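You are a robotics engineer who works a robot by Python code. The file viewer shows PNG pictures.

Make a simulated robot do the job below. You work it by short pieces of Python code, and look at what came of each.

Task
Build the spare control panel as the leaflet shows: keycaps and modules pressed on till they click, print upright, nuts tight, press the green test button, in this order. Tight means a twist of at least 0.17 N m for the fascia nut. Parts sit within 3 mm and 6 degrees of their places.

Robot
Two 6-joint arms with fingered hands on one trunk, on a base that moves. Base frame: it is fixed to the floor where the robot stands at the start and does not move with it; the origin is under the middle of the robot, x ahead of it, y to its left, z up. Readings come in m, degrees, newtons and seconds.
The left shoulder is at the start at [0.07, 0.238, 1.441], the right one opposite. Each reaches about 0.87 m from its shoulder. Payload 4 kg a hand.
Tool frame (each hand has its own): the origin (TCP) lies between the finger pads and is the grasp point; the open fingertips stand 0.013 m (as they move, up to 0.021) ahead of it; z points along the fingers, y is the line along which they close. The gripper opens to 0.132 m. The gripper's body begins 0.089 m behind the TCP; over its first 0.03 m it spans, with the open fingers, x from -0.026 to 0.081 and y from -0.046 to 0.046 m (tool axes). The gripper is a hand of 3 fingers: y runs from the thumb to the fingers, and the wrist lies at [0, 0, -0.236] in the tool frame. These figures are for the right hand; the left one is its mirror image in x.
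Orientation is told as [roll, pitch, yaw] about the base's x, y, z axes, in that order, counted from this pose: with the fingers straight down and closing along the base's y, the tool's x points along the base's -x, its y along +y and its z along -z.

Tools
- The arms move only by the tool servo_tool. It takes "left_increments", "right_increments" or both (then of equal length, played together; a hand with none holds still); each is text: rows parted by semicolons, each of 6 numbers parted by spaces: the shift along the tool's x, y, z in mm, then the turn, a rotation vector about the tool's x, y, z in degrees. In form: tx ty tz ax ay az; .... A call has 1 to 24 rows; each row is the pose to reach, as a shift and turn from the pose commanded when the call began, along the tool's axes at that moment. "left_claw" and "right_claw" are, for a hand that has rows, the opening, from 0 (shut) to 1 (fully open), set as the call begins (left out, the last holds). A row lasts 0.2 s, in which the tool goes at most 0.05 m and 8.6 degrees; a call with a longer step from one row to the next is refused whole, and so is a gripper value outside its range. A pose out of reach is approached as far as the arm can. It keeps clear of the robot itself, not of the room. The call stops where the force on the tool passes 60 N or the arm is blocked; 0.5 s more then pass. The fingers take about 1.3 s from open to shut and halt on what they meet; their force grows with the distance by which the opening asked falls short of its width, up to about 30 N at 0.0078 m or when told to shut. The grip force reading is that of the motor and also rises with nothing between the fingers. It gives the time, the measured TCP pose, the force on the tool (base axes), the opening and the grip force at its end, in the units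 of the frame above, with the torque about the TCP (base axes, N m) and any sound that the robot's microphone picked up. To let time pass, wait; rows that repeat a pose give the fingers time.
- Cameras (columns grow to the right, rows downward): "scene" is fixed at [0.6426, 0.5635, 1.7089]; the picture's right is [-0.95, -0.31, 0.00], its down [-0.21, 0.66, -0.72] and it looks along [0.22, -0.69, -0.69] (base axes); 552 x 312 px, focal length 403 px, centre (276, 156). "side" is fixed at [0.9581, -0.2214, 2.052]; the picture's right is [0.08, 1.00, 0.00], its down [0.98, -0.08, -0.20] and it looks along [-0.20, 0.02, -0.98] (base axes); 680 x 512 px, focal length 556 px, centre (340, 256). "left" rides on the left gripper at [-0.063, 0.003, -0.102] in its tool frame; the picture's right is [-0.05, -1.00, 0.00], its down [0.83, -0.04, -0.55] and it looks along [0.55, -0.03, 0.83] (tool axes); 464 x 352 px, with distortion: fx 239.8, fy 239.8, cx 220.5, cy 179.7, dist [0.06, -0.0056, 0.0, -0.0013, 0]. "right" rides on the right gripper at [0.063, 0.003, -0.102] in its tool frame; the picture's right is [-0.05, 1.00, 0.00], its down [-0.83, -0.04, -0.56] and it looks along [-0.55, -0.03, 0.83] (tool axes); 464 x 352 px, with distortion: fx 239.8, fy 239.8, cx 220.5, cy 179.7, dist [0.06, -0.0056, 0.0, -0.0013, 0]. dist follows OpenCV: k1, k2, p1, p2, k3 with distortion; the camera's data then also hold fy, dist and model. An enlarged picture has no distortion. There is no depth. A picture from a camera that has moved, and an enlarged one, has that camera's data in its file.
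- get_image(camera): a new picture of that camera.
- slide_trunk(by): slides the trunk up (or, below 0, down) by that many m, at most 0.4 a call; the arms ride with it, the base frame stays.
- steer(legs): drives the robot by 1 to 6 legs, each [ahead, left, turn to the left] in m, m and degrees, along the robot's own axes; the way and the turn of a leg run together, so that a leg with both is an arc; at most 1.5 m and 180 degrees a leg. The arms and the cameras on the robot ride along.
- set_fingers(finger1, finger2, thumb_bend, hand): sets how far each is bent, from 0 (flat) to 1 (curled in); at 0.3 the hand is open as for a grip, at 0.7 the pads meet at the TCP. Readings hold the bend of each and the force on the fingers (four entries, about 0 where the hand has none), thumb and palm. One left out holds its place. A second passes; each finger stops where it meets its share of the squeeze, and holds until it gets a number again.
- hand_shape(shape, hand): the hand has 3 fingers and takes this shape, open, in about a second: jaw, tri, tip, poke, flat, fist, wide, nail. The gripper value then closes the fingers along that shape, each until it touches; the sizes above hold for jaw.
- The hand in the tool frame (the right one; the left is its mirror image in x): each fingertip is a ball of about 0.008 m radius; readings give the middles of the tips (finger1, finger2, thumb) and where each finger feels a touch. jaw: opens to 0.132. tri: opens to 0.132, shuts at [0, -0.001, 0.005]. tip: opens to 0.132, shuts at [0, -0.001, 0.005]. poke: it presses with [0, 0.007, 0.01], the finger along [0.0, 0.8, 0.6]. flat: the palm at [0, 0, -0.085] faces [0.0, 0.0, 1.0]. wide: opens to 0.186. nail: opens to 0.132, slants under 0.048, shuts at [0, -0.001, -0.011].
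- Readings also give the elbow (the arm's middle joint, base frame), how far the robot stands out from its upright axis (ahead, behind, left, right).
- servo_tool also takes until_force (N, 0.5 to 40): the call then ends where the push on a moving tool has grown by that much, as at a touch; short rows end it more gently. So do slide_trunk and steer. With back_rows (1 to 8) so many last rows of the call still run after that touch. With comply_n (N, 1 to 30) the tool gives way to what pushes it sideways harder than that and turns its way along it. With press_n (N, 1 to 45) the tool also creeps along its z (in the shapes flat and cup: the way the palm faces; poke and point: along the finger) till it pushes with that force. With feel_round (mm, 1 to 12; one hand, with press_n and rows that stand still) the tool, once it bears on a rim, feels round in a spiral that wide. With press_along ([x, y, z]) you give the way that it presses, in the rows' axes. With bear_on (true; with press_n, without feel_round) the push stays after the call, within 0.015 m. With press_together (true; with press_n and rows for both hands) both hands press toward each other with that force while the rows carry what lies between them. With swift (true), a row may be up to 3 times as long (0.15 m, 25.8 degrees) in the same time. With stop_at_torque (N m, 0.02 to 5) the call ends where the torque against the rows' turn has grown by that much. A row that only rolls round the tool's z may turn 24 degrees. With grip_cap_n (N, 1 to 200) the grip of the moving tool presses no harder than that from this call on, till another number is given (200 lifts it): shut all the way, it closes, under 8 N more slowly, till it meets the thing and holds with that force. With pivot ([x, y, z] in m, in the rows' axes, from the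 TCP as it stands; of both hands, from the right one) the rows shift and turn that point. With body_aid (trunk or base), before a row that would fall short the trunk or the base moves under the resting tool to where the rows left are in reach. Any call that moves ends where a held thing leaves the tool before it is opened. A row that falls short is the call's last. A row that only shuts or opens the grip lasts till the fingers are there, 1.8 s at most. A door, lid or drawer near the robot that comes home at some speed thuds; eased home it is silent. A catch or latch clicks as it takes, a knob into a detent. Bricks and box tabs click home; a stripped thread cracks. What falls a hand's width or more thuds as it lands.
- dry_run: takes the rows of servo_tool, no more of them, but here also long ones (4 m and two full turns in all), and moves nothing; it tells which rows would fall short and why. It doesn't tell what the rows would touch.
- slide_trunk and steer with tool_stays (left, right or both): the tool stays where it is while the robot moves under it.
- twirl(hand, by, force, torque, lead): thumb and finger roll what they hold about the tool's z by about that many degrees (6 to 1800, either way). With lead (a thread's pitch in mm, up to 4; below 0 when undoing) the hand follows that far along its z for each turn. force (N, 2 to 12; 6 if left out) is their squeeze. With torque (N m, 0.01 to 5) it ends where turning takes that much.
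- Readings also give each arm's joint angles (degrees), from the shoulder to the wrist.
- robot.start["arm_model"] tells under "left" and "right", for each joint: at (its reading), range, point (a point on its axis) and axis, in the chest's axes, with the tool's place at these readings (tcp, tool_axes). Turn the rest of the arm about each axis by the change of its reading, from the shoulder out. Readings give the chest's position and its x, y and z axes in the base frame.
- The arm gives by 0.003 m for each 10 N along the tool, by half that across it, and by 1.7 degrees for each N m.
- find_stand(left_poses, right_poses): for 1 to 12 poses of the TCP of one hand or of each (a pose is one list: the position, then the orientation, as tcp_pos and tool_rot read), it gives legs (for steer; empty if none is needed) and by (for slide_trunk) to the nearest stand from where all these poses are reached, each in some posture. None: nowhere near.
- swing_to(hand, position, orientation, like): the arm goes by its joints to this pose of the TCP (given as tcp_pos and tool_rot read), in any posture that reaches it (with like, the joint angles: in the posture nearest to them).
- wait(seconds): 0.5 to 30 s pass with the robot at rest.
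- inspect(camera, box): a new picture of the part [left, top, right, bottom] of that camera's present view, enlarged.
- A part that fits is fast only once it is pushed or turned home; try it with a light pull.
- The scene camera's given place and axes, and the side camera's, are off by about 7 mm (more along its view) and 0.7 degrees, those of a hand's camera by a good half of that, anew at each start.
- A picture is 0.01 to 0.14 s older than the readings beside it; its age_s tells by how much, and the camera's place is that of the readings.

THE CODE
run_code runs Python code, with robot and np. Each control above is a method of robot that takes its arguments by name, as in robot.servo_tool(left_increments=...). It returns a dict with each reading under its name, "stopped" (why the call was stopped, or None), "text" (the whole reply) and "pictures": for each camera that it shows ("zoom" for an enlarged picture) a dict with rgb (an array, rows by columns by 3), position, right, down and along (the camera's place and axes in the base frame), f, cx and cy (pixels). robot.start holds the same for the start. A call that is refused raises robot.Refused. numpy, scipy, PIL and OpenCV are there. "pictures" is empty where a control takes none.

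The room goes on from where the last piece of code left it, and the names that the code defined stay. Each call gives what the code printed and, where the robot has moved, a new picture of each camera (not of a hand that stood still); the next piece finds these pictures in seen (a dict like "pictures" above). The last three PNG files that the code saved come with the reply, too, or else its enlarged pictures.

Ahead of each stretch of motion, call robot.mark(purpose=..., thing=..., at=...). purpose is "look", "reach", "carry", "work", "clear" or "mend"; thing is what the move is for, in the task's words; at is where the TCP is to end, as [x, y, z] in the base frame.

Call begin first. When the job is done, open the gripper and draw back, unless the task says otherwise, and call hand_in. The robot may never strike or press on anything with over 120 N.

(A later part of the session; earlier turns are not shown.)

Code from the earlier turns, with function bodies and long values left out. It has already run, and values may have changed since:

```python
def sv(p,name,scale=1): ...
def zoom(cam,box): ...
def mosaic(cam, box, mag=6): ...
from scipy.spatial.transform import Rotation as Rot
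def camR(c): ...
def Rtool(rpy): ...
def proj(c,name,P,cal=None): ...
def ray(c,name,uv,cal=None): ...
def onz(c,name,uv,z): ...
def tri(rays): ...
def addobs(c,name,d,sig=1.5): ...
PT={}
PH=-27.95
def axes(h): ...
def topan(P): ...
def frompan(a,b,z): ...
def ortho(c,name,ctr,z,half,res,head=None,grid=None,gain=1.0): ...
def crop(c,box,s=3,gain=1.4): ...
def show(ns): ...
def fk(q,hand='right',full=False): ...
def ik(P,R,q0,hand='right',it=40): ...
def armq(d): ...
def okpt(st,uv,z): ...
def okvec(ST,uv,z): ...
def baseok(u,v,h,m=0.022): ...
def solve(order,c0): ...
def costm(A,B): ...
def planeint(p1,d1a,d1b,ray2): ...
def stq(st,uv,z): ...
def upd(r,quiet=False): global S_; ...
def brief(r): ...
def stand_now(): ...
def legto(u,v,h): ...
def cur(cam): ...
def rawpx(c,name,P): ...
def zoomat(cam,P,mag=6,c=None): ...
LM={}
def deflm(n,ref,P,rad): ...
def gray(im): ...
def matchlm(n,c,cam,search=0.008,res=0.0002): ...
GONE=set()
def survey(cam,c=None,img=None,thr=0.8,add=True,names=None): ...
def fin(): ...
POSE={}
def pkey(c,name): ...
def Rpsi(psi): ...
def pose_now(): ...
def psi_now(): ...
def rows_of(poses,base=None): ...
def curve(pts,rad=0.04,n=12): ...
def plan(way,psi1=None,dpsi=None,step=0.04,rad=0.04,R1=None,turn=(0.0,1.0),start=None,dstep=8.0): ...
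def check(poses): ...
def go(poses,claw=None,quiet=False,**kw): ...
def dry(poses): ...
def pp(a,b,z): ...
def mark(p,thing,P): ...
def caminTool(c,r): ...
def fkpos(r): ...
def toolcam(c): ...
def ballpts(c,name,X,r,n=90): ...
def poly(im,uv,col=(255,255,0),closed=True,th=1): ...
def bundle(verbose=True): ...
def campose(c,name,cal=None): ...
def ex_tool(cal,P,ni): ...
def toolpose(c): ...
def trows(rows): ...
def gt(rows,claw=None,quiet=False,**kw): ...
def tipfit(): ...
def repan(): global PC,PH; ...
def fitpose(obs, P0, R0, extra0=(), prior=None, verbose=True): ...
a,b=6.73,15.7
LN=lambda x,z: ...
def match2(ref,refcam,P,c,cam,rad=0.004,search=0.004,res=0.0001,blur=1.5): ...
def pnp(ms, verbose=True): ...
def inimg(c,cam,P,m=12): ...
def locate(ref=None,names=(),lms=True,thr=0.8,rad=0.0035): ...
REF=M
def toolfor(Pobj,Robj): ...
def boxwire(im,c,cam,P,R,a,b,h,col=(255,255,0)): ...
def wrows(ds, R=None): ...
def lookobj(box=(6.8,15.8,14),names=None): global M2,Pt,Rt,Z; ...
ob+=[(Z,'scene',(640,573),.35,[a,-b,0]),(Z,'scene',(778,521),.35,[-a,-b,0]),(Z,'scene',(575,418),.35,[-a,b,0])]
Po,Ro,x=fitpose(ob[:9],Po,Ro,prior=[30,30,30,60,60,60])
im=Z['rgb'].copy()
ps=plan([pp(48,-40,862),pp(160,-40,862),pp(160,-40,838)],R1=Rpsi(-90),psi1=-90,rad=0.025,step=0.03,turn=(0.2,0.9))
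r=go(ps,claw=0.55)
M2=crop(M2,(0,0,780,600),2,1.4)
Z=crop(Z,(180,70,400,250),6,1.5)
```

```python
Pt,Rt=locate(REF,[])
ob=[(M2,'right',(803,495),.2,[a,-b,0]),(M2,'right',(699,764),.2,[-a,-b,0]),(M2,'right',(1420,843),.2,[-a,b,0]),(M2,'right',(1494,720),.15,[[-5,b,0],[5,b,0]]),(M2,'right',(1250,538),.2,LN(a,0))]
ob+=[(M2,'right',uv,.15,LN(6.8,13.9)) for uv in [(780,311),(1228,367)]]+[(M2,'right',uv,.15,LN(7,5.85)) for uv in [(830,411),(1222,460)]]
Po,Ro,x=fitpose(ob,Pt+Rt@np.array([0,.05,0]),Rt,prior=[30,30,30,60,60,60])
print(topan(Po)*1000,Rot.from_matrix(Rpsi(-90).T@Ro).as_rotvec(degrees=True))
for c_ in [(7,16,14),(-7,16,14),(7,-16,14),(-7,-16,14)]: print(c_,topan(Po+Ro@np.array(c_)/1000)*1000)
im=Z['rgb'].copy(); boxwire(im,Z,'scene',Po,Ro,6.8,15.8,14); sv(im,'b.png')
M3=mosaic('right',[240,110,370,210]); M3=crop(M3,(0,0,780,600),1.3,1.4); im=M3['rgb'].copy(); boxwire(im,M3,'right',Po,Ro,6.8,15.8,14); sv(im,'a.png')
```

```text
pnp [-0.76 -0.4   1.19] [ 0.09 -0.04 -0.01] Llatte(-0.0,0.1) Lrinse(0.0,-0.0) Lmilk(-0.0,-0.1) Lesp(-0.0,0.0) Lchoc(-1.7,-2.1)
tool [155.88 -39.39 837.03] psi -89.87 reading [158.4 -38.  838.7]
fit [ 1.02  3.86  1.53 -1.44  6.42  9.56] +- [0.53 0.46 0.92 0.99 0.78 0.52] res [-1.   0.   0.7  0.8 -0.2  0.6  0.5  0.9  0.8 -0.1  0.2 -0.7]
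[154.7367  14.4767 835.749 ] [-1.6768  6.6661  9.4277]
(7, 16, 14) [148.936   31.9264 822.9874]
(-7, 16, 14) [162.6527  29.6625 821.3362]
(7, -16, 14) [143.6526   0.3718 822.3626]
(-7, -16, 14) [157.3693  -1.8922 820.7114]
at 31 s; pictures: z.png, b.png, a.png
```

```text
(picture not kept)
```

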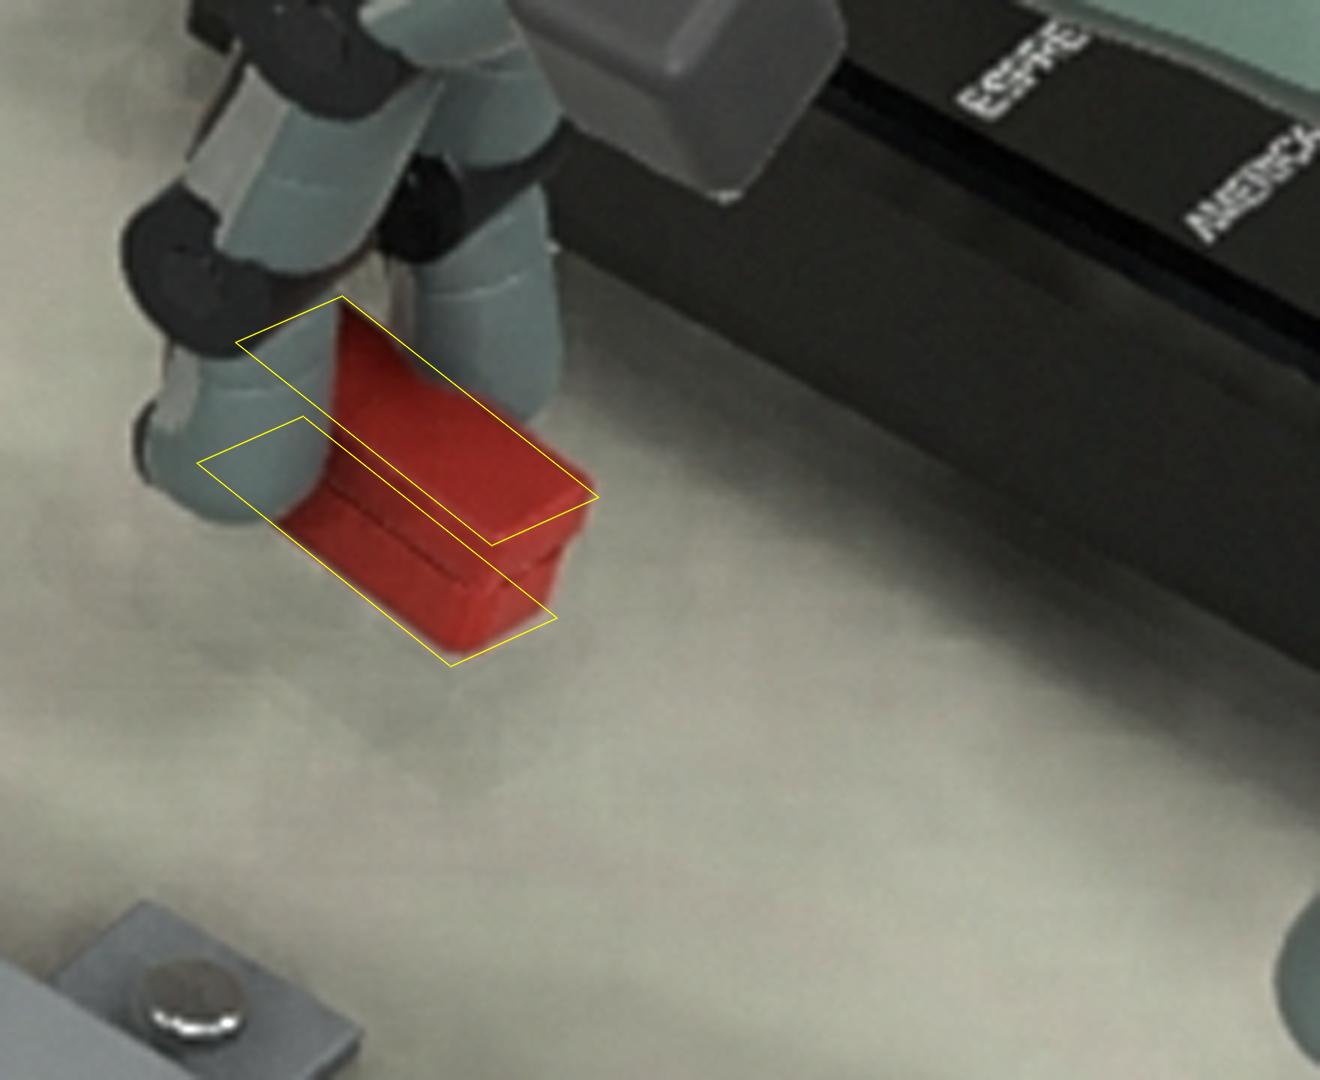

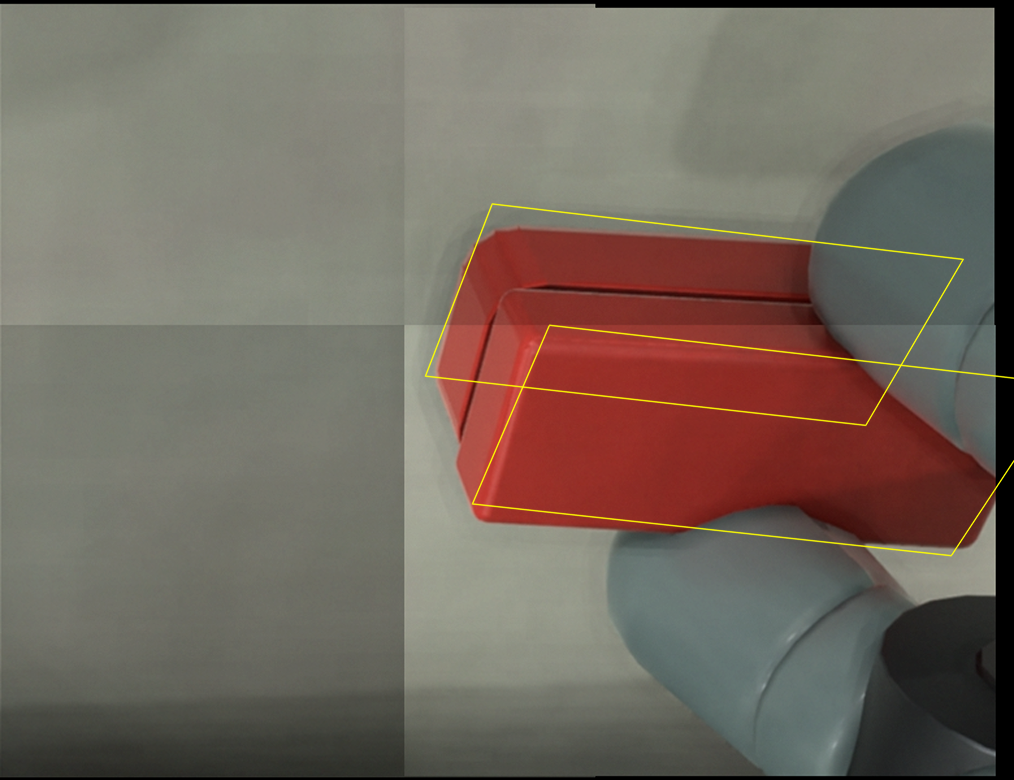

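```python
r=gt([(0,0,8),(0,0,15),(0,0,18),(0,0,19.5),(0,0,21),(0,0,22)],until_force=2.5); print(r['right_fingertips'],r['right_finger forces'],r['right_bend'])
r=upd(robot.set_fingers(finger1=0.15,finger2=0.50,hand='right')); print(r['right_fingertips'],r['right_finger forces'],r['right_bend'])
M2=mosaic('right',[240,100,400,220],mag=5); M2=crop(M2,(0,0,800,600),1.5,1.4); sv(M2,'a.png')
Z=zoomat('scene',pp(160,15,815)); Z=crop(Z,(160,50,400,250),5,1.5); sv(Z,'b.png')
```

```text
t 34.7 stop stopped in row 6 (right hand): the force on the tool changed by as much as was asked; the commanded pose now lies on the row's line, as far along as the tool got | pan [159.2 -38.7 817.6] rpy [0.2, 0.2] psi -89.9 F [0.3, 0.3, 0.3] T [-0.02, -0.01, -0.03] w 0.0974 gf 0.2 q [-52.9, 32.4, 0.0, 111.3, 22.6, -55.7, 61.2] H 1.4401
   extra {'right_touch': [[0.0068, 0.064, 0.0046], [-0.0068, 0.0612, 0.0049], None], "right joints allow a turn about the tool's z of": [110.0, -230.0], 'stopped in row 6 (right hand)': "the force on the tool changed by as much as was asked; the commanded pose now lies on the row's line, as far along as the tool got"}
[[0.012, 0.0638, 0.0045], [-0.0126, 0.0566, 0.0054], [0.0004, -0.0445, 0.0038]] [18.0, 18.0, 0.1, 0.1, 0.0, 0.0] [0.36, 0.41, 0.45]
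t 36.3 stop None | pan [157.7 -38.4 817.5] rpy [0.1, 0.2] psi -89.9 F [-0.1, -0.3, -0.9] T [0.02, -0.02, -0.02] w 0.1208 gf 0.0 q [-52.7, 32.3, 0.0, 111.3, 22.7, -55.9, 61.1] H 1.4401
   extra {'left_mean force': [0.0, -0.18, -0.14], 'right_mean force': [-0.02, 0.01, -0.11]}
[[0.0119, 0.0902, -0.0026], [-0.0117, 0.0369, 0.0045], [0.0004, -0.0445, 0.0038]] [0.1, 0.1, 0.1, 0.0, 0.0, 0.0] [0.15, 0.52, 0.44]
at 36 s; pictures: scene, right, side, a.png, b.png
```

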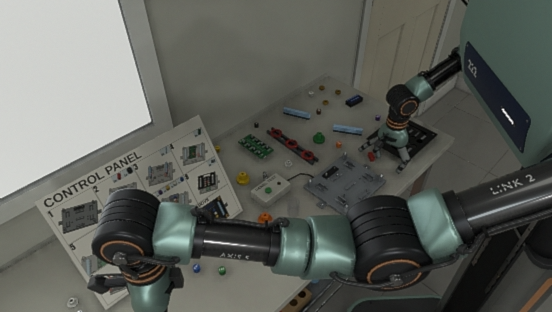

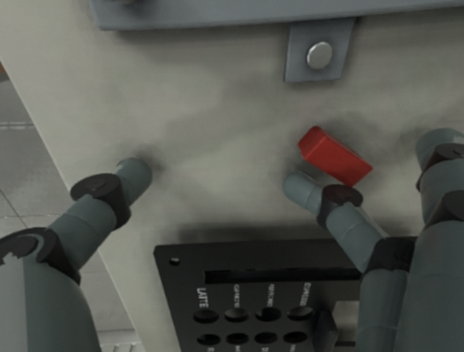

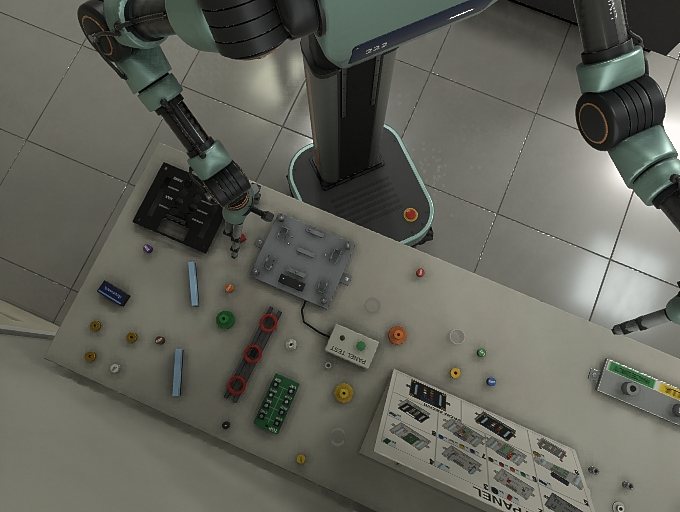

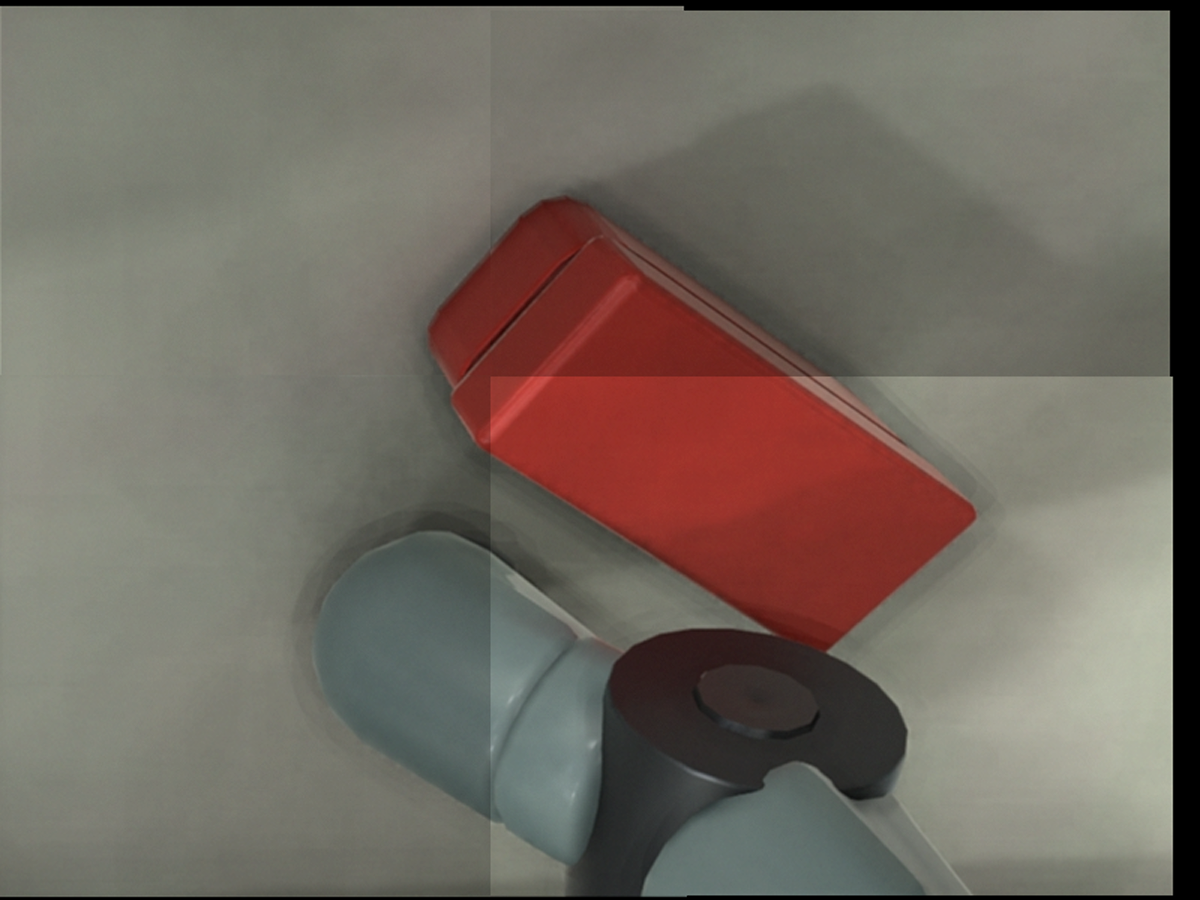

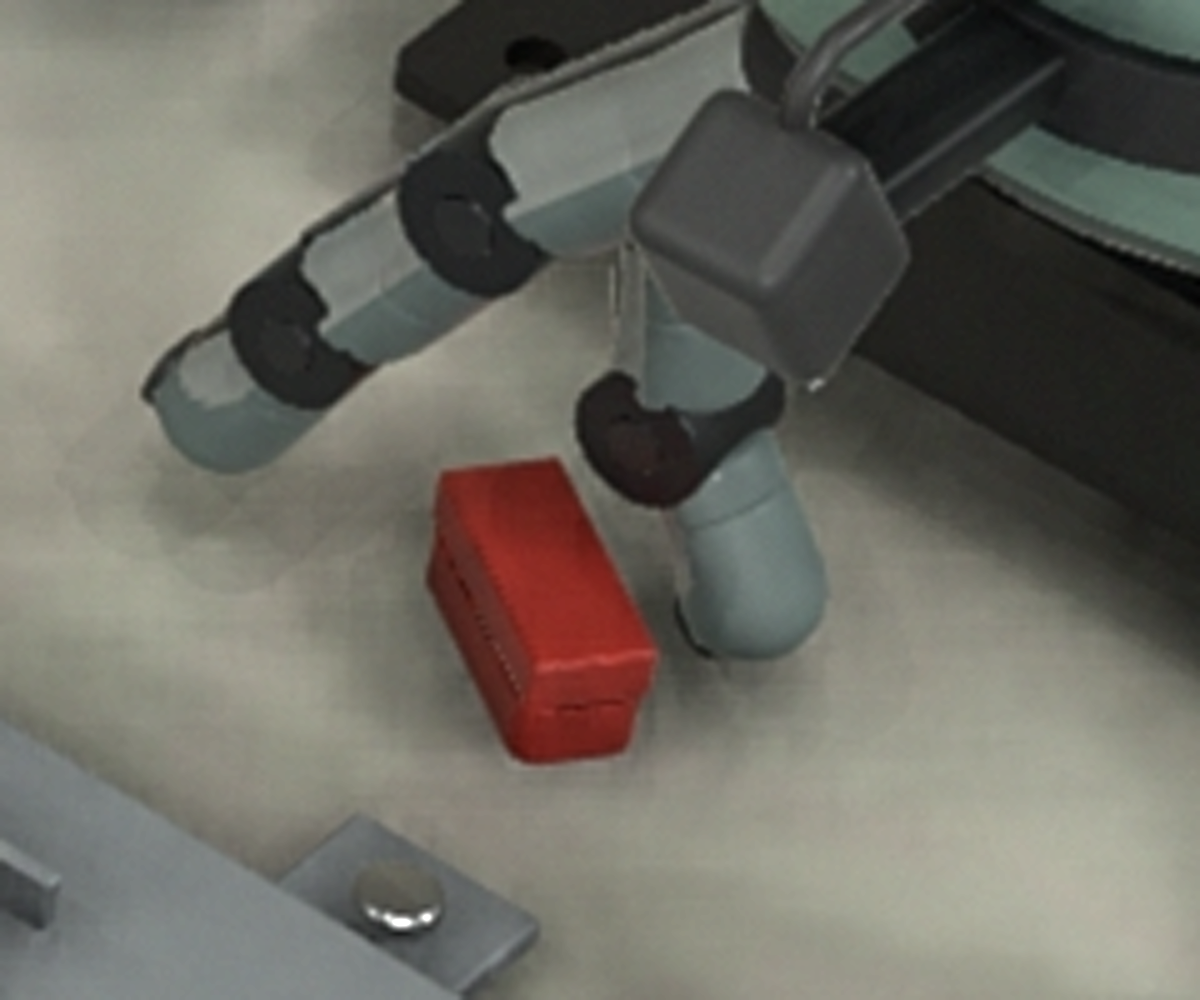

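```python
Pt,Rt=locate(REF,[])
ob=[(M2,'right',(637,276),.2,[a,-b,0]),(M2,'right',(483,441),.2,[-a,-b,0]),(M2,'right',(976,515),.2,[a,b,0]),(M2,'right',(830,650),.2,[[-5,b,0],[5,b,0]])]
ob+=[(Z,'scene',(536,663),.35,[a,-b,0]),(Z,'scene',(656,654),.35,[-a,-b,0]),(Z,'scene',(557,459),.35,[-a,b,0]),(Z,'scene',(441,473),.35,[a,b,0])]
Po,Ro,x=fitpose(ob,pp(150,15,815),Rpsi(-130),prior=[30,30,30,.2,.2,60])
def psi_of(R): return (np.degrees(np.arctan2(-R[0,1],R[1,1]))-PH+180)%360-180
po=psi_of(Ro); print(topan(Po)*1000,po)
ZT=0.801
Rg=Rpsi(po); G=Po-Rg@np.array([0,0.001,0]); G[2]=Po[2]+0.0013
up_=np.array([0,0,1.])
ps=plan([Pt+up_*0.028,G+up_*0.028,G+up_*0.004],psi1=po,start=(Pt,Rt),rad=0.012,step=0.02,turn=(0.2,0.75)); check(ps)
mark('mend','red module',G)
r=upd(robot.servo_tool(right_increments=rows_of(ps[:2],base=(Pt,Rt))));
P1,R1=ps[1]
r=upd(robot.servo_tool(right_increments=rows_of(ps[2:-2],base=(P1,R1)),right_claw=0.33)); print(r['right_fingertips'],r['right_shape'],[np.round(topan(p[0])*1000) for p in ps])
Pt,Rt=locate(REF,[])
```

```text
pnp [ 0.25 -0.77  0.05] [ 0.03 -0.   -0.03] Llatte(-0.0,0.1) Lesp(0.0,-0.1)
tool [156.53 -39.17 816.34] psi -89.91 reading [157.7 -38.4 817.5]
fit [-3.28  2.88  1.02  0.09 -0.01 -4.51] +- [0.13 0.42 0.49 0.19 0.2  0.35] res [-0.3 -0.1  1.1 -0.1 -0.3 -1.1 -0.7 -0.2  2.  -0.   0.1  0.2 -0.8 -0.8 -0.5]
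[154.3682  15.0953 813.9782] -125.48967190386198
rows 8 ik err 0.0002 qmin [-55.  34.   0. 107.  23. -58.  62.] qmax [-46.  44.   0. 116.  32. -57. 100.] qend [-46.  39.   0. 107.  31. -57.  95.]
t 37.1 stop None | pan [156.7 -36.3 842.3] rpy [0.2, 0.2] psi -93.3 F [0.6, -0.5, 0.0] T [-0.01, -0.01, -0.04] w 0.1208 gf 0.2 q [-55.8, 37.4, 0.0, 116.6, 23.6, -57.1, 69.8] H 1.4402
   extra {"right joints allow a turn about the tool's z of": [100.0, -240.0]}
t 38.4 stop None | pan [157.2   8.4 843.1] rpy [-0.1, -0.3] psi -123.9 F [-1.1, 0.5, 0.1] T [0.03, 0.02, 0.0] w 0.0512 gf 3.4 q [-51.7, 44.7, 0.0, 112.8, 31.7, -56.5, 100.4] H 1.4402
   extra {"right joints allow a turn about the tool's z of": [70.0, -270.0]}
[[0.0123, 0.0388, 0.005], [-0.0116, 0.0294, 0.0049], [0.0007, -0.0328, 0.0041]] tip [array([157., -39., 826.]), array([156., -37., 841.]), array([156., -27., 844.]), array([155., -15., 844.]), array([155.,  -4., 844.]), array([154.,   7., 843.]), array([154.,  14., 829.]), array([154.,  14., 819.])]
pnp [-0.63 -0.11  0.08] [ 0.01 -0.03  0.01] Llatte(-0.0,-0.0) Lrinse(-0.8,-0.4) Lmilk(-0.7,-0.5) Lesp(-0.7,-0.5)
tool [155.01   7.25 840.92] psi -123.93 reading [157.2   8.4 843.1]
at 38 s; pictures: scene, right, side, z.png
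```

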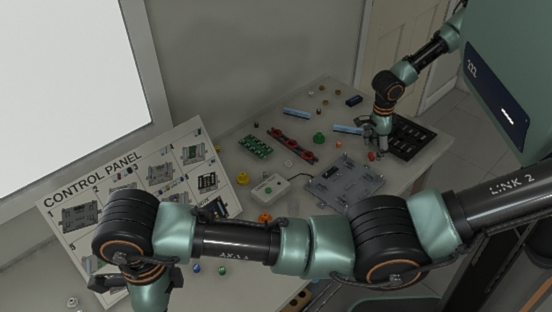

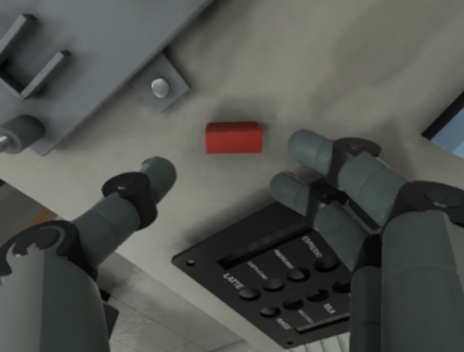

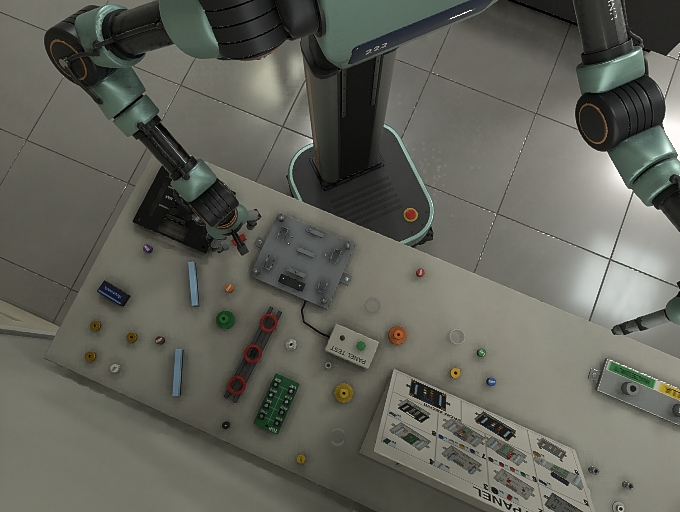

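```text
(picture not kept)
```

```python
_inspect=robot.inspect
CP={}
def setcp():
    c=cur('right'); CP.clear(); CP.update({k:c[k] for k in['position','right','down','along']}); POSE.pop(pkey(c,'right'),None); return c
def fixp(z,cam='right'):
    if cam=='right' and z is not None and CP and np.linalg.norm(z['position']-CP['position'])<0.006: z.update(CP)
    return z
_zoomat=zoomat; _mosaic=mosaic
def zoomat(cam,P,mag=6,c=None): return fixp(_zoomat(cam,P,mag,c),cam)
def mosaic(cam,box,mag=6): return fixp(_mosaic(cam,box,mag),cam)
def locate(ref=None,names=(),lms=True,thr=0.8,rad=0.0035):
    c=setcp(); ms=[]
    for n in names:
        X=PT[n] if isinstance(n,str) else n
        if not inimg(ref,'right',X): continue
        z=zoomat('right',X,c=c,mag=4)
        if z is None or not inimg(z,'right',X): continue
        uv,s,off=match2(ref,'right',X,z,'right',rad=rad)
        if s>thr: ms.append((z,X,uv,0.15,str(n) if isinstance(n,str) else 'p'))
    if lms:
        for n in LM:
            if n in GONE or np.linalg.norm(PT[n]-c['position'])>0.33: continue
            z=zoomat('right',PT[n],c=c,mag=4 if np.linalg.norm(PT[n]-c['position'])<0.22 else 6)
            if z is None or not inimg(z,'right',PT[n]): continue
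            uv,s,off=matchlm(n,z,'right',search=0.006)
            if s>0.85: ms.append((z,PT[n],uv,0.2,n))
    fin()
    if not ms: print('no landmarks'); Pt,Rt=toolpose(c)
    else: Pt,Rt=pnp(ms)
    print('tool',np.round(topan(Pt)*1000,2),'psi %.2f'%psi_of(Rt),'reading',np.round(topan(pose_now()[0])*1000,1)); return Pt,Rt
Pt,Rt=locate(REF,[])
def handview(box=(150,100,310,220),s=1.3,gain=1.4,mag=6):
    m=mosaic('right',list(box),mag); return crop(m,(0,0,m['rgb'].shape[1],m['rgb'].shape[0]),s,gain)
M2=handview(); im=M2['rgb'].copy(); boxwire(im,M2,'right',Po,Ro,6.73,15.7,14); sv(im,'a.png')
```

```text
pnp [-0.73 -0.41 -0.48] [ 0.03 -0.03 -0.02] Llatte(-0.2,0.1) Lrinse(-0.0,-0.0) Lmilk(0.1,-0.1) Lesp(0.0,0.0)
tool [154.73   7.58 841.2 ] psi -123.88 reading [157.2   8.4 843.1]
at 38 s; pictures: z.png, a.png
```

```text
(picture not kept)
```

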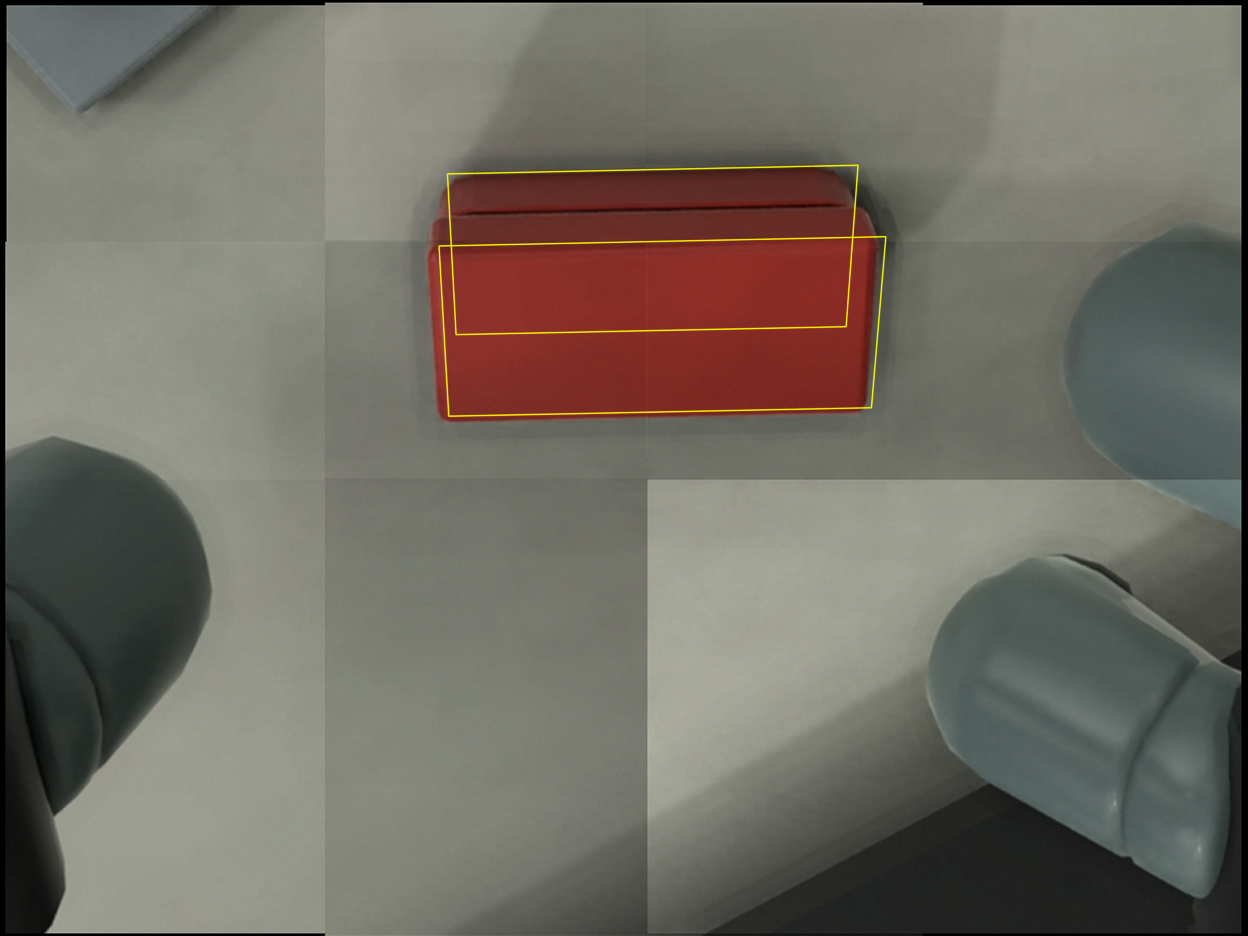

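```python
ob2=ob+[(M2,'right',(430,251),.15,[a,-b,0]),(M2,'right',(440,421),.15,[-a,-b,0]),(M2,'right',(866,412),.15,[-a,b,0]),(M2,'right',(877,243),.15,[a,b,0])]
Po,Ro,x=fitpose(ob2,Po,Rpsi(po),prior=[30,30,30,.2,.2,60]); po=psi_of(Ro); print(topan(Po)*1000,po)
Rg=Rpsi(po); G=Po-Rg@np.array([0.0004,0.001,0]); G[2]=Po[2]+0.0015
ps=[(G+up_*0.016,Rg),(G+up_*0.005,Rg),(G,Rg)]
r=upd(robot.servo_tool(right_increments=rows_of(ps,base=(Pt,Rt)))); print(r['right_fingertips'])
Pt,Rt=locate(REF,[]); print('obj in tool',(Po-Pt)@Rt*1000)
```

```text
fit [ 0.06 -0.61 -0.76  0.13  0.    0.04] +- [0.08 0.08 0.15 0.18 0.2  0.22] res [-0.2  0.3  1.9  0.2 -0.2 -1.5 -0.3  0.4  1.4  0.6 -0.4  0.9 -1.3 -0.2 -1.   0.2  0.6  0.   0.3  0.6  0.2 -1.2  0.8]
[153.9711  14.6354 814.7361] -125.52975006252414
t 39.5 stop None | pan [157.4  13.4 817.7] rpy [-0.2, 0.2] psi -125.2 F [-0.7, 0.2, 0.5] T [-0.01, 0.03, -0.04] w 0.0427 gf 0.2 q [-47.6, 39.1, 0.0, 107.1, 30.7, -56.2, 95.6] H 1.4402
   extra {"right joints allow a turn about the tool's z of": [70.0, -260.0]}
[[0.012, 0.0297, 0.0045], [-0.0124, 0.0289, 0.0054], [-0.0005, -0.03, 0.0045]]
pnp [ 0.01  0.15 -0.31] [ 0.02 -0.02 -0.05] Llatte(-0.1,0.1) Lmilk(0.0,-0.1) Lesp(0.0,0.0)
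tool [153.41  12.32 816.78] psi -125.22 reading [157.4  13.4 817.7]
obj in tool [0.8669 2.2171 2.0394]
at 40 s; pictures: scene, right, side, z.png
```

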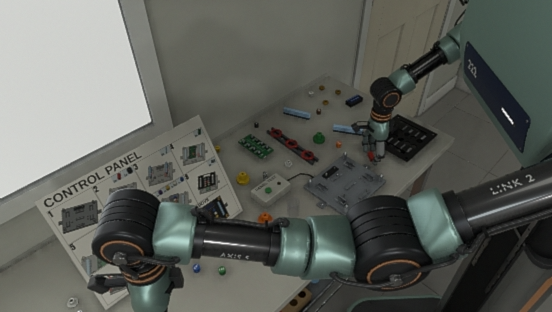

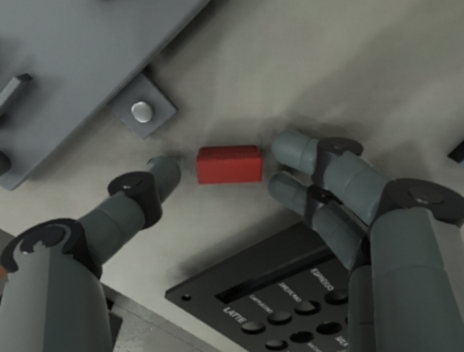

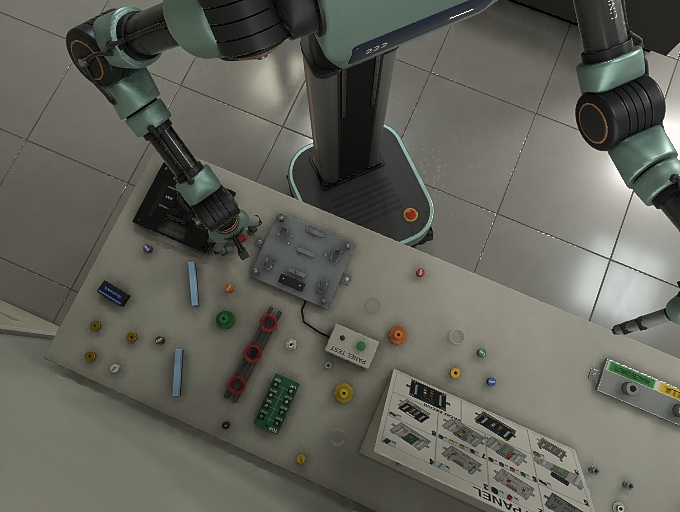

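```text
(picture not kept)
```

```python
r=gt([(0.5,1.2,0.7),(0.5,1.2,0.7)],claw=0.0,grip_cap_n=6); print(r['right_fingertips'],r['right_finger forces'])
M2=handview(); sv(M2,'a.png')
```

```text
t 40.4 stop None | pan [155.5  14.4 818. ] rpy [-0.2, 0.2] psi -125.2 F [1.0, -0.6, 0.3] T [0.04, -0.01, 0.0] w 0.0251 gf 3.0 q [-47.5, 39.3, 0.0, 106.9, 31.0, -56.1, 95.6] H 1.4402
   extra {'right_touch': [[0.0066, 0.0166, 0.0053], [-0.0075, 0.0163, 0.006], [0.0, -0.0158, 0.0051]], "right joints allow a turn about the tool's z of": [70.0, -260.0]}
[[0.0119, 0.0218, 0.0058], [-0.0121, 0.022, 0.0069], [0.0003, -0.0226, 0.0052]] [1.0, 1.1, 0.0, 0.0, 2.1, 0.1]
at 40 s; pictures: scene, right, side, a.png
```

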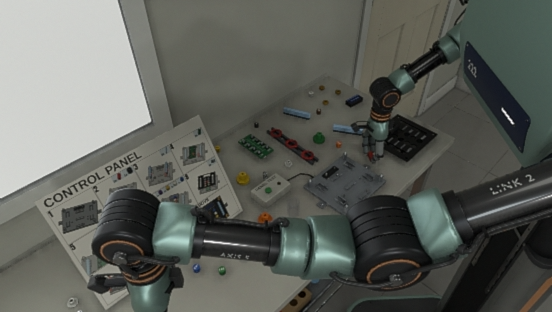

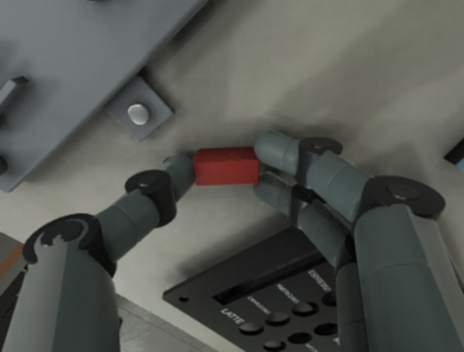

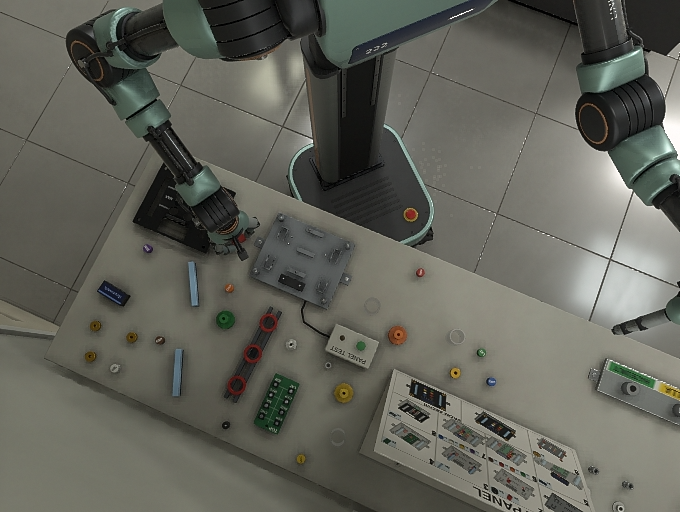

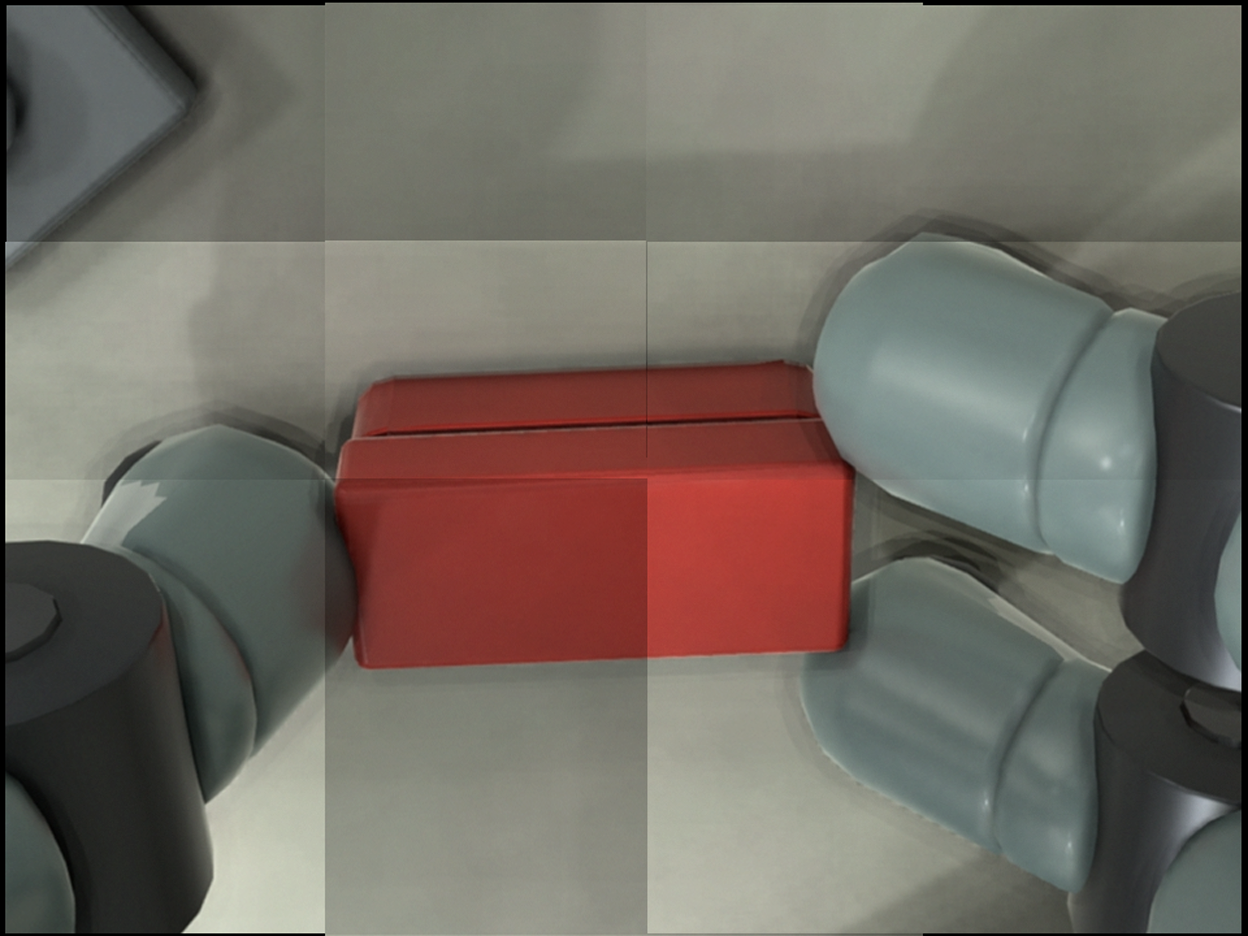

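```python
Pt,Rt=locate(REF,[])
G=pp(44.4,-30.5,837.5)
ps=plan([Pt+up_*0.034,G+up_*0.012,G],psi1=-90,start=(Pt,Rt),rad=0.025,step=0.03,turn=(0.15,0.9)); check(ps)
mark('carry','red module',G)
r=upd(robot.servo_tool(right_increments=rows_of(ps,base=(Pt,Rt)))); print(r['right_fingertips'],r['right_finger forces'])
PN=['pcbN','pcbF','dspR','midR','dbFR']
Pt,Rt=locate(REF,PN)
M2=handview(); sv(M2,'a.png')
Z=zoomat('scene',G); Z=crop(Z,(180,70,400,250),5,1.5); sv(Z,'b.png')
```

```text
pnp [-0.6  -1.24  0.46] [ 0.04 -0.03 -0.01] Llatte(-0.0,0.0) Lesp(-0.0,-0.1)
tool [153.69  14.21 816.56] psi -125.26 reading [155.5  14.4 818. ]
rows 7 ik err 0.0000 qmin [-49.  15.   0. 109.  12. -77.  54.] qmax [-37.  43.   0. 117.  32. -57.  98.] qend [-37.  15.   0. 114.  12. -77.  54.]
t 42.3 stop None | pan [ 42.2 -30.4 837.1] rpy [-0.2, -0.2] psi -90.2 F [0.9, -0.4, 0.4] T [-0.02, -0.02, 0.02] w 0.0274 gf 5.6 q [-36.7, 14.3, 0.0, 114.2, 11.7, -77.0, 53.8] H 1.4391
   extra {'right_touch': [[0.0075, 0.0166, 0.0055], [-0.0074, 0.0173, 0.0052], [0.0003, -0.0148, 0.0042]], "right joints allow a turn about the tool's z of": [110.0, -220.0]}
[[0.0115, 0.0204, 0.005], [-0.0118, 0.0204, 0.0049], [0.0, -0.0222, 0.0034]] [2.8, 2.9, 0.0, 0.0, 5.2, 0.0]
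pnp [-0.94 -0.7   0.15] [ 0.02 -0.06  0.01] pcbN(0.0,-0.0) pcbF(0.0,-0.0) dspR(-0.0,0.0) midR(-0.0,-0.0) dbFR(0.0,0.0) Llatte(-0.0,0.1) Lesp(0.0,-0.1)
tool [ 41.14 -31.13 835.33] psi -90.28 reading [ 42.2 -30.4 837.1]
at 42 s; pictures: scene, right, side, z.png, a.png, b.png
```

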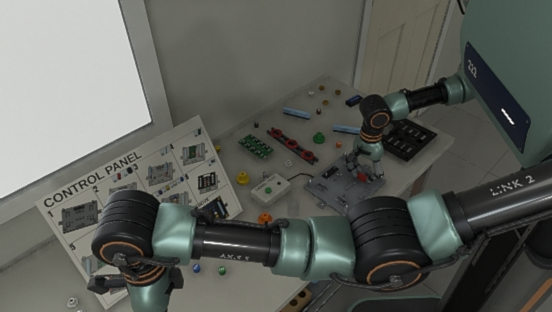

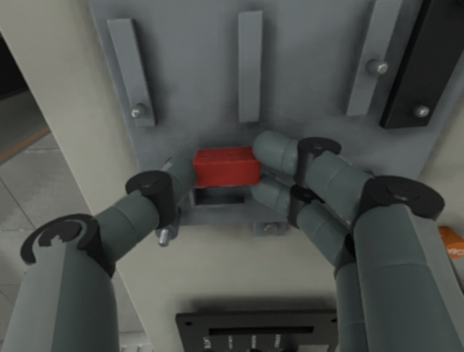

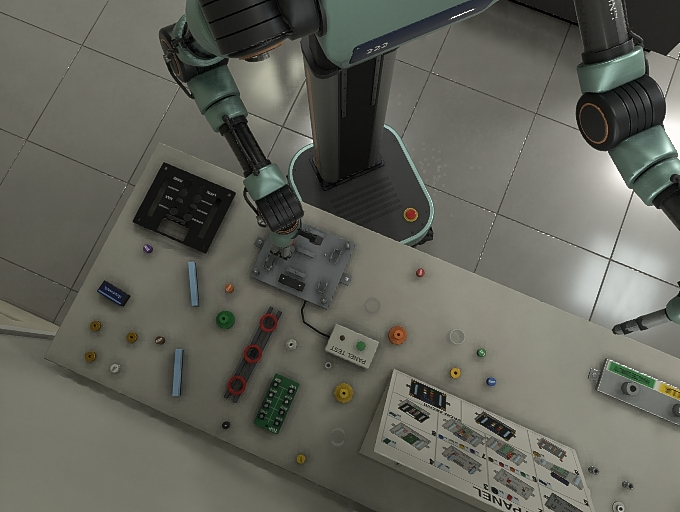

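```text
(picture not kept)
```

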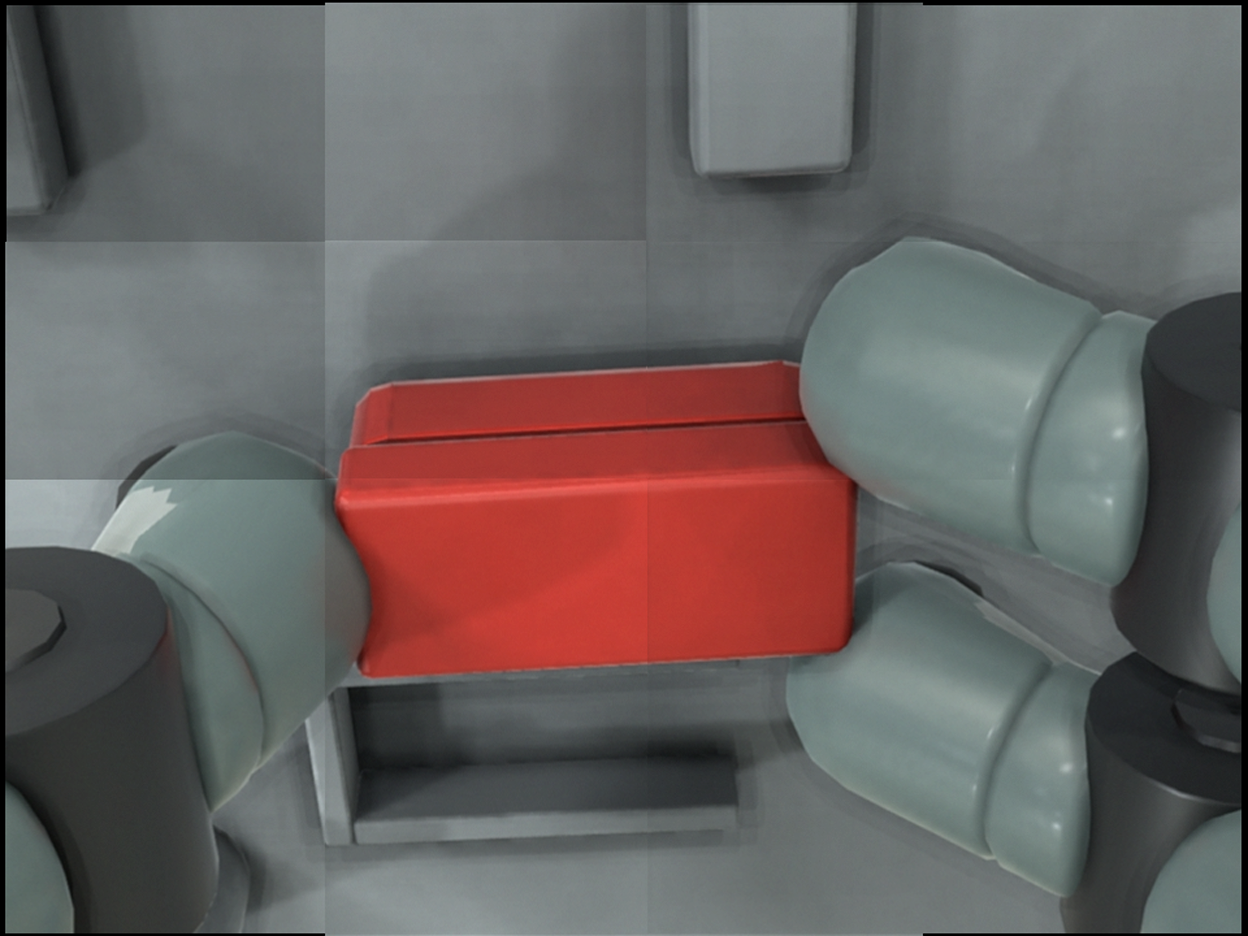

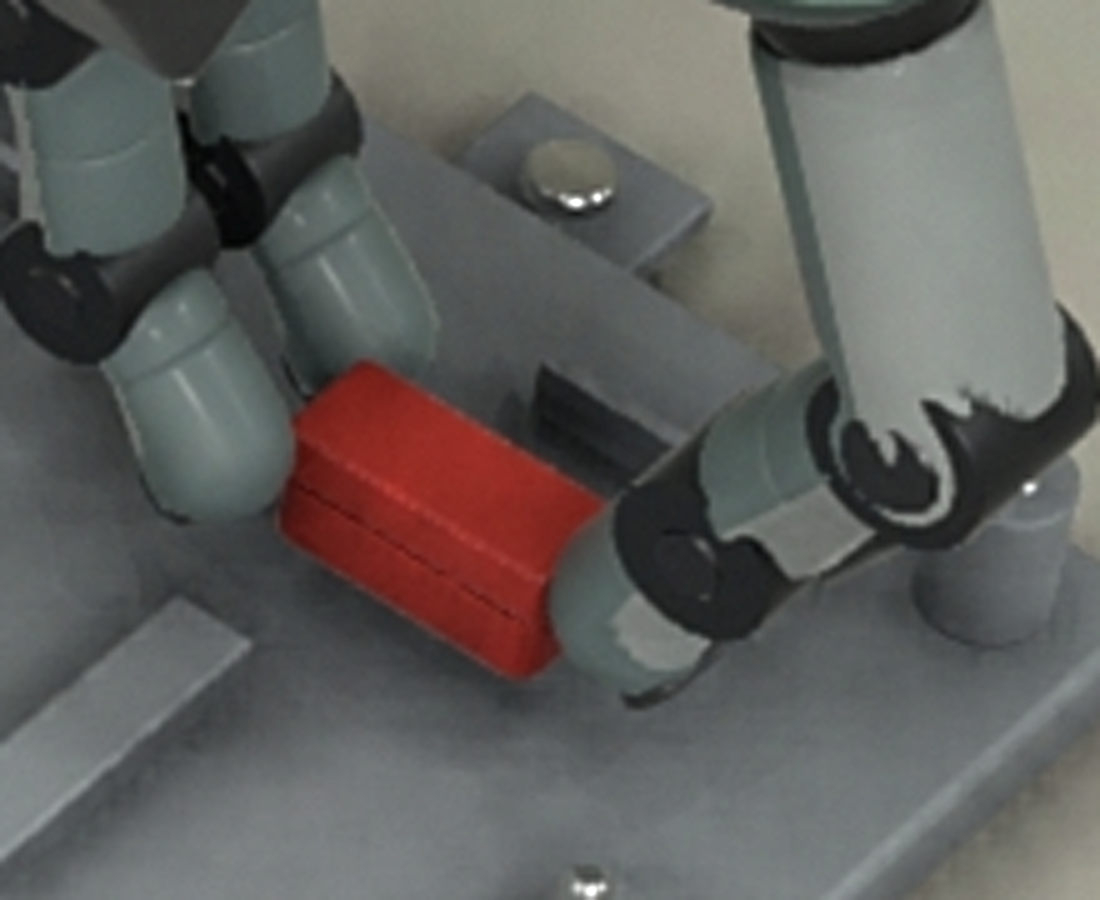

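```python
ob=[(M2,'right',(337,502),.15,[a,-b,0]),(M2,'right',(362,676),.15,[-a,-b,0]),(M2,'right',(850,650),.15,[-a,b,0]),(M2,'right',(856,490),.15,[[-5,b,0],[5,b,0]]),(M2,'right',(820,472),.15,LN(a,0))]
ob+=[(M2,'right',uv,.12,LN(6.8,13.9)) for uv in [(400,382),(770,362)]]+[(M2,'right',uv,.12,LN(7,5.85)) for uv in [(400,443),(795,421)]]
ob+=[(Z,'scene',(541,577),.35,[a,-b,0]),(Z,'scene',(366,359),.35,[-a,b,0]),(Z,'scene',(296,420),.35,[a,b,0]),(Z,'scene',(600,497),.25,LN(-a,0))]+[(Z,'scene',uv,.25,LN(6.8,13.9)) for uv in [(290,543),(510,677)]]
Po,Ro,x=fitpose(ob,Pt,Rt)
bot=Po+Ro@np.array([0,0,0.014]); print('bottom',topan(bot)*1000,Rot.from_matrix(Rpsi(-90).T@Ro).as_rotvec(degrees=True))
hp=Rt.T@(Po-Pt); hR=Rt.T@Ro
```

```text
fit [ 0.11  0.93  1.1   1.18  3.07 -0.06] +- [0.18 0.08 0.28 0.76 0.57 0.47] res [ 0.3 -0.2  0.4 -0.6  0.6  0.3  0.8  1.   0.4 -0.4  0.4  0.1  0.4  1.1 -0.3  0.2 -3.2  1.5 -1.7  0.8  0.1]
bottom [ 40.34   -30.5299 820.2415] [1.3404 2.8686 0.2313]
at 42 s; pictures: none, as the robot has not moved
```

```python
hR=Rot.from_rotvec([1.2,0,0],degrees=True).as_matrix()
mark('work','red module',pp(44.1,-31,826.5))
r=gt(wrows([(3.2,0.45,0.3),(3.2,0.45,0)]+[(3.2,0.45,-z) for z in [1,2,3,4,5,6,7,8,9,10,11,12]],Rt),until_force=5); print(r['right_fingertips'],r['right_finger forces'])
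def lookobj(box=(6.8,15.8,14),names=None,hv=(150,100,310,220)):
    global Pt,Rt,M2,Z
    Pt,Rt=locate(REF,names or PN)
    print('obj top',topan(Pt+Rt@hp)*1000)
    M2=handview(hv,1.0); im=M2['rgb'].copy()
    Z=zoomat('scene',pose_now()[0]); Z=crop(Z,(180,70,400,250),4,1.5); im2=Z['rgb'].copy()
    if box: boxwire(im,M2,'right',Pt+Rt@hp,Rt@hR,*box); boxwire(im2,Z,'scene',Pt+Rt@hp,Rt@hR,*box)
    sv(hcat([im,im2]),'a.png')
def hcat(ims):
    h=max(i.shape[0] for i in ims); return np.hstack([np.pad(i,((0,h-i.shape[0]),(0,0),(0,0))) for i in ims])
def fin(): pass
lookobj()
```

```text
t 45.8 stop stopped in row 14 (right hand): the force on the tool changed by as much as was asked; the commanded pose now lies on the row's line, as far along as the tool got | pan [ 46.9 -30.6 828.2] rpy [-0.1, -0.2] psi -89.9 F [1.8, 1.0, -0.4] T [0.0, -0.05, -0.03] w 0.0275 gf 5.7 q [-36.9, 14.4, 0.0, 112.8, 11.8, -75.5, 53.2] H 1.439
   extra {'right_touch': [[0.0074, 0.016, 0.0053], [-0.0059, 0.0173, 0.005], [-0.0004, -0.0149, 0.0044]], "right joints allow a turn about the tool's z of": [110.0, -220.0], 'heard': 'snap', 'stopped in row 14 (right hand)': "the force on the tool changed by as much as was asked; the commanded pose now lies on the row's line, as far along as the tool got"}
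[[0.0115, 0.0204, 0.005], [-0.0117, 0.0196, 0.0052], [0.0, -0.0222, 0.0034]] [4.5, 3.0, 0.0, 0.1, 5.3, 0.0]
pnp [-1.72 -0.96 -1.01] [ 0.03 -0.03 -0.01] pcbN(-0.0,-0.0) pcbF(0.0,-0.0) dspR(-0.1,0.0) midR(-0.0,0.0) dbFR(0.0,-0.0)
tool [ 44.61 -31.22 827.99] psi -89.90 reading [ 46.9 -30.6 828.2]
obj top [ 44.4989 -30.2914 826.8811]
at 46 s; pictures: scene, right, side, a.png
```

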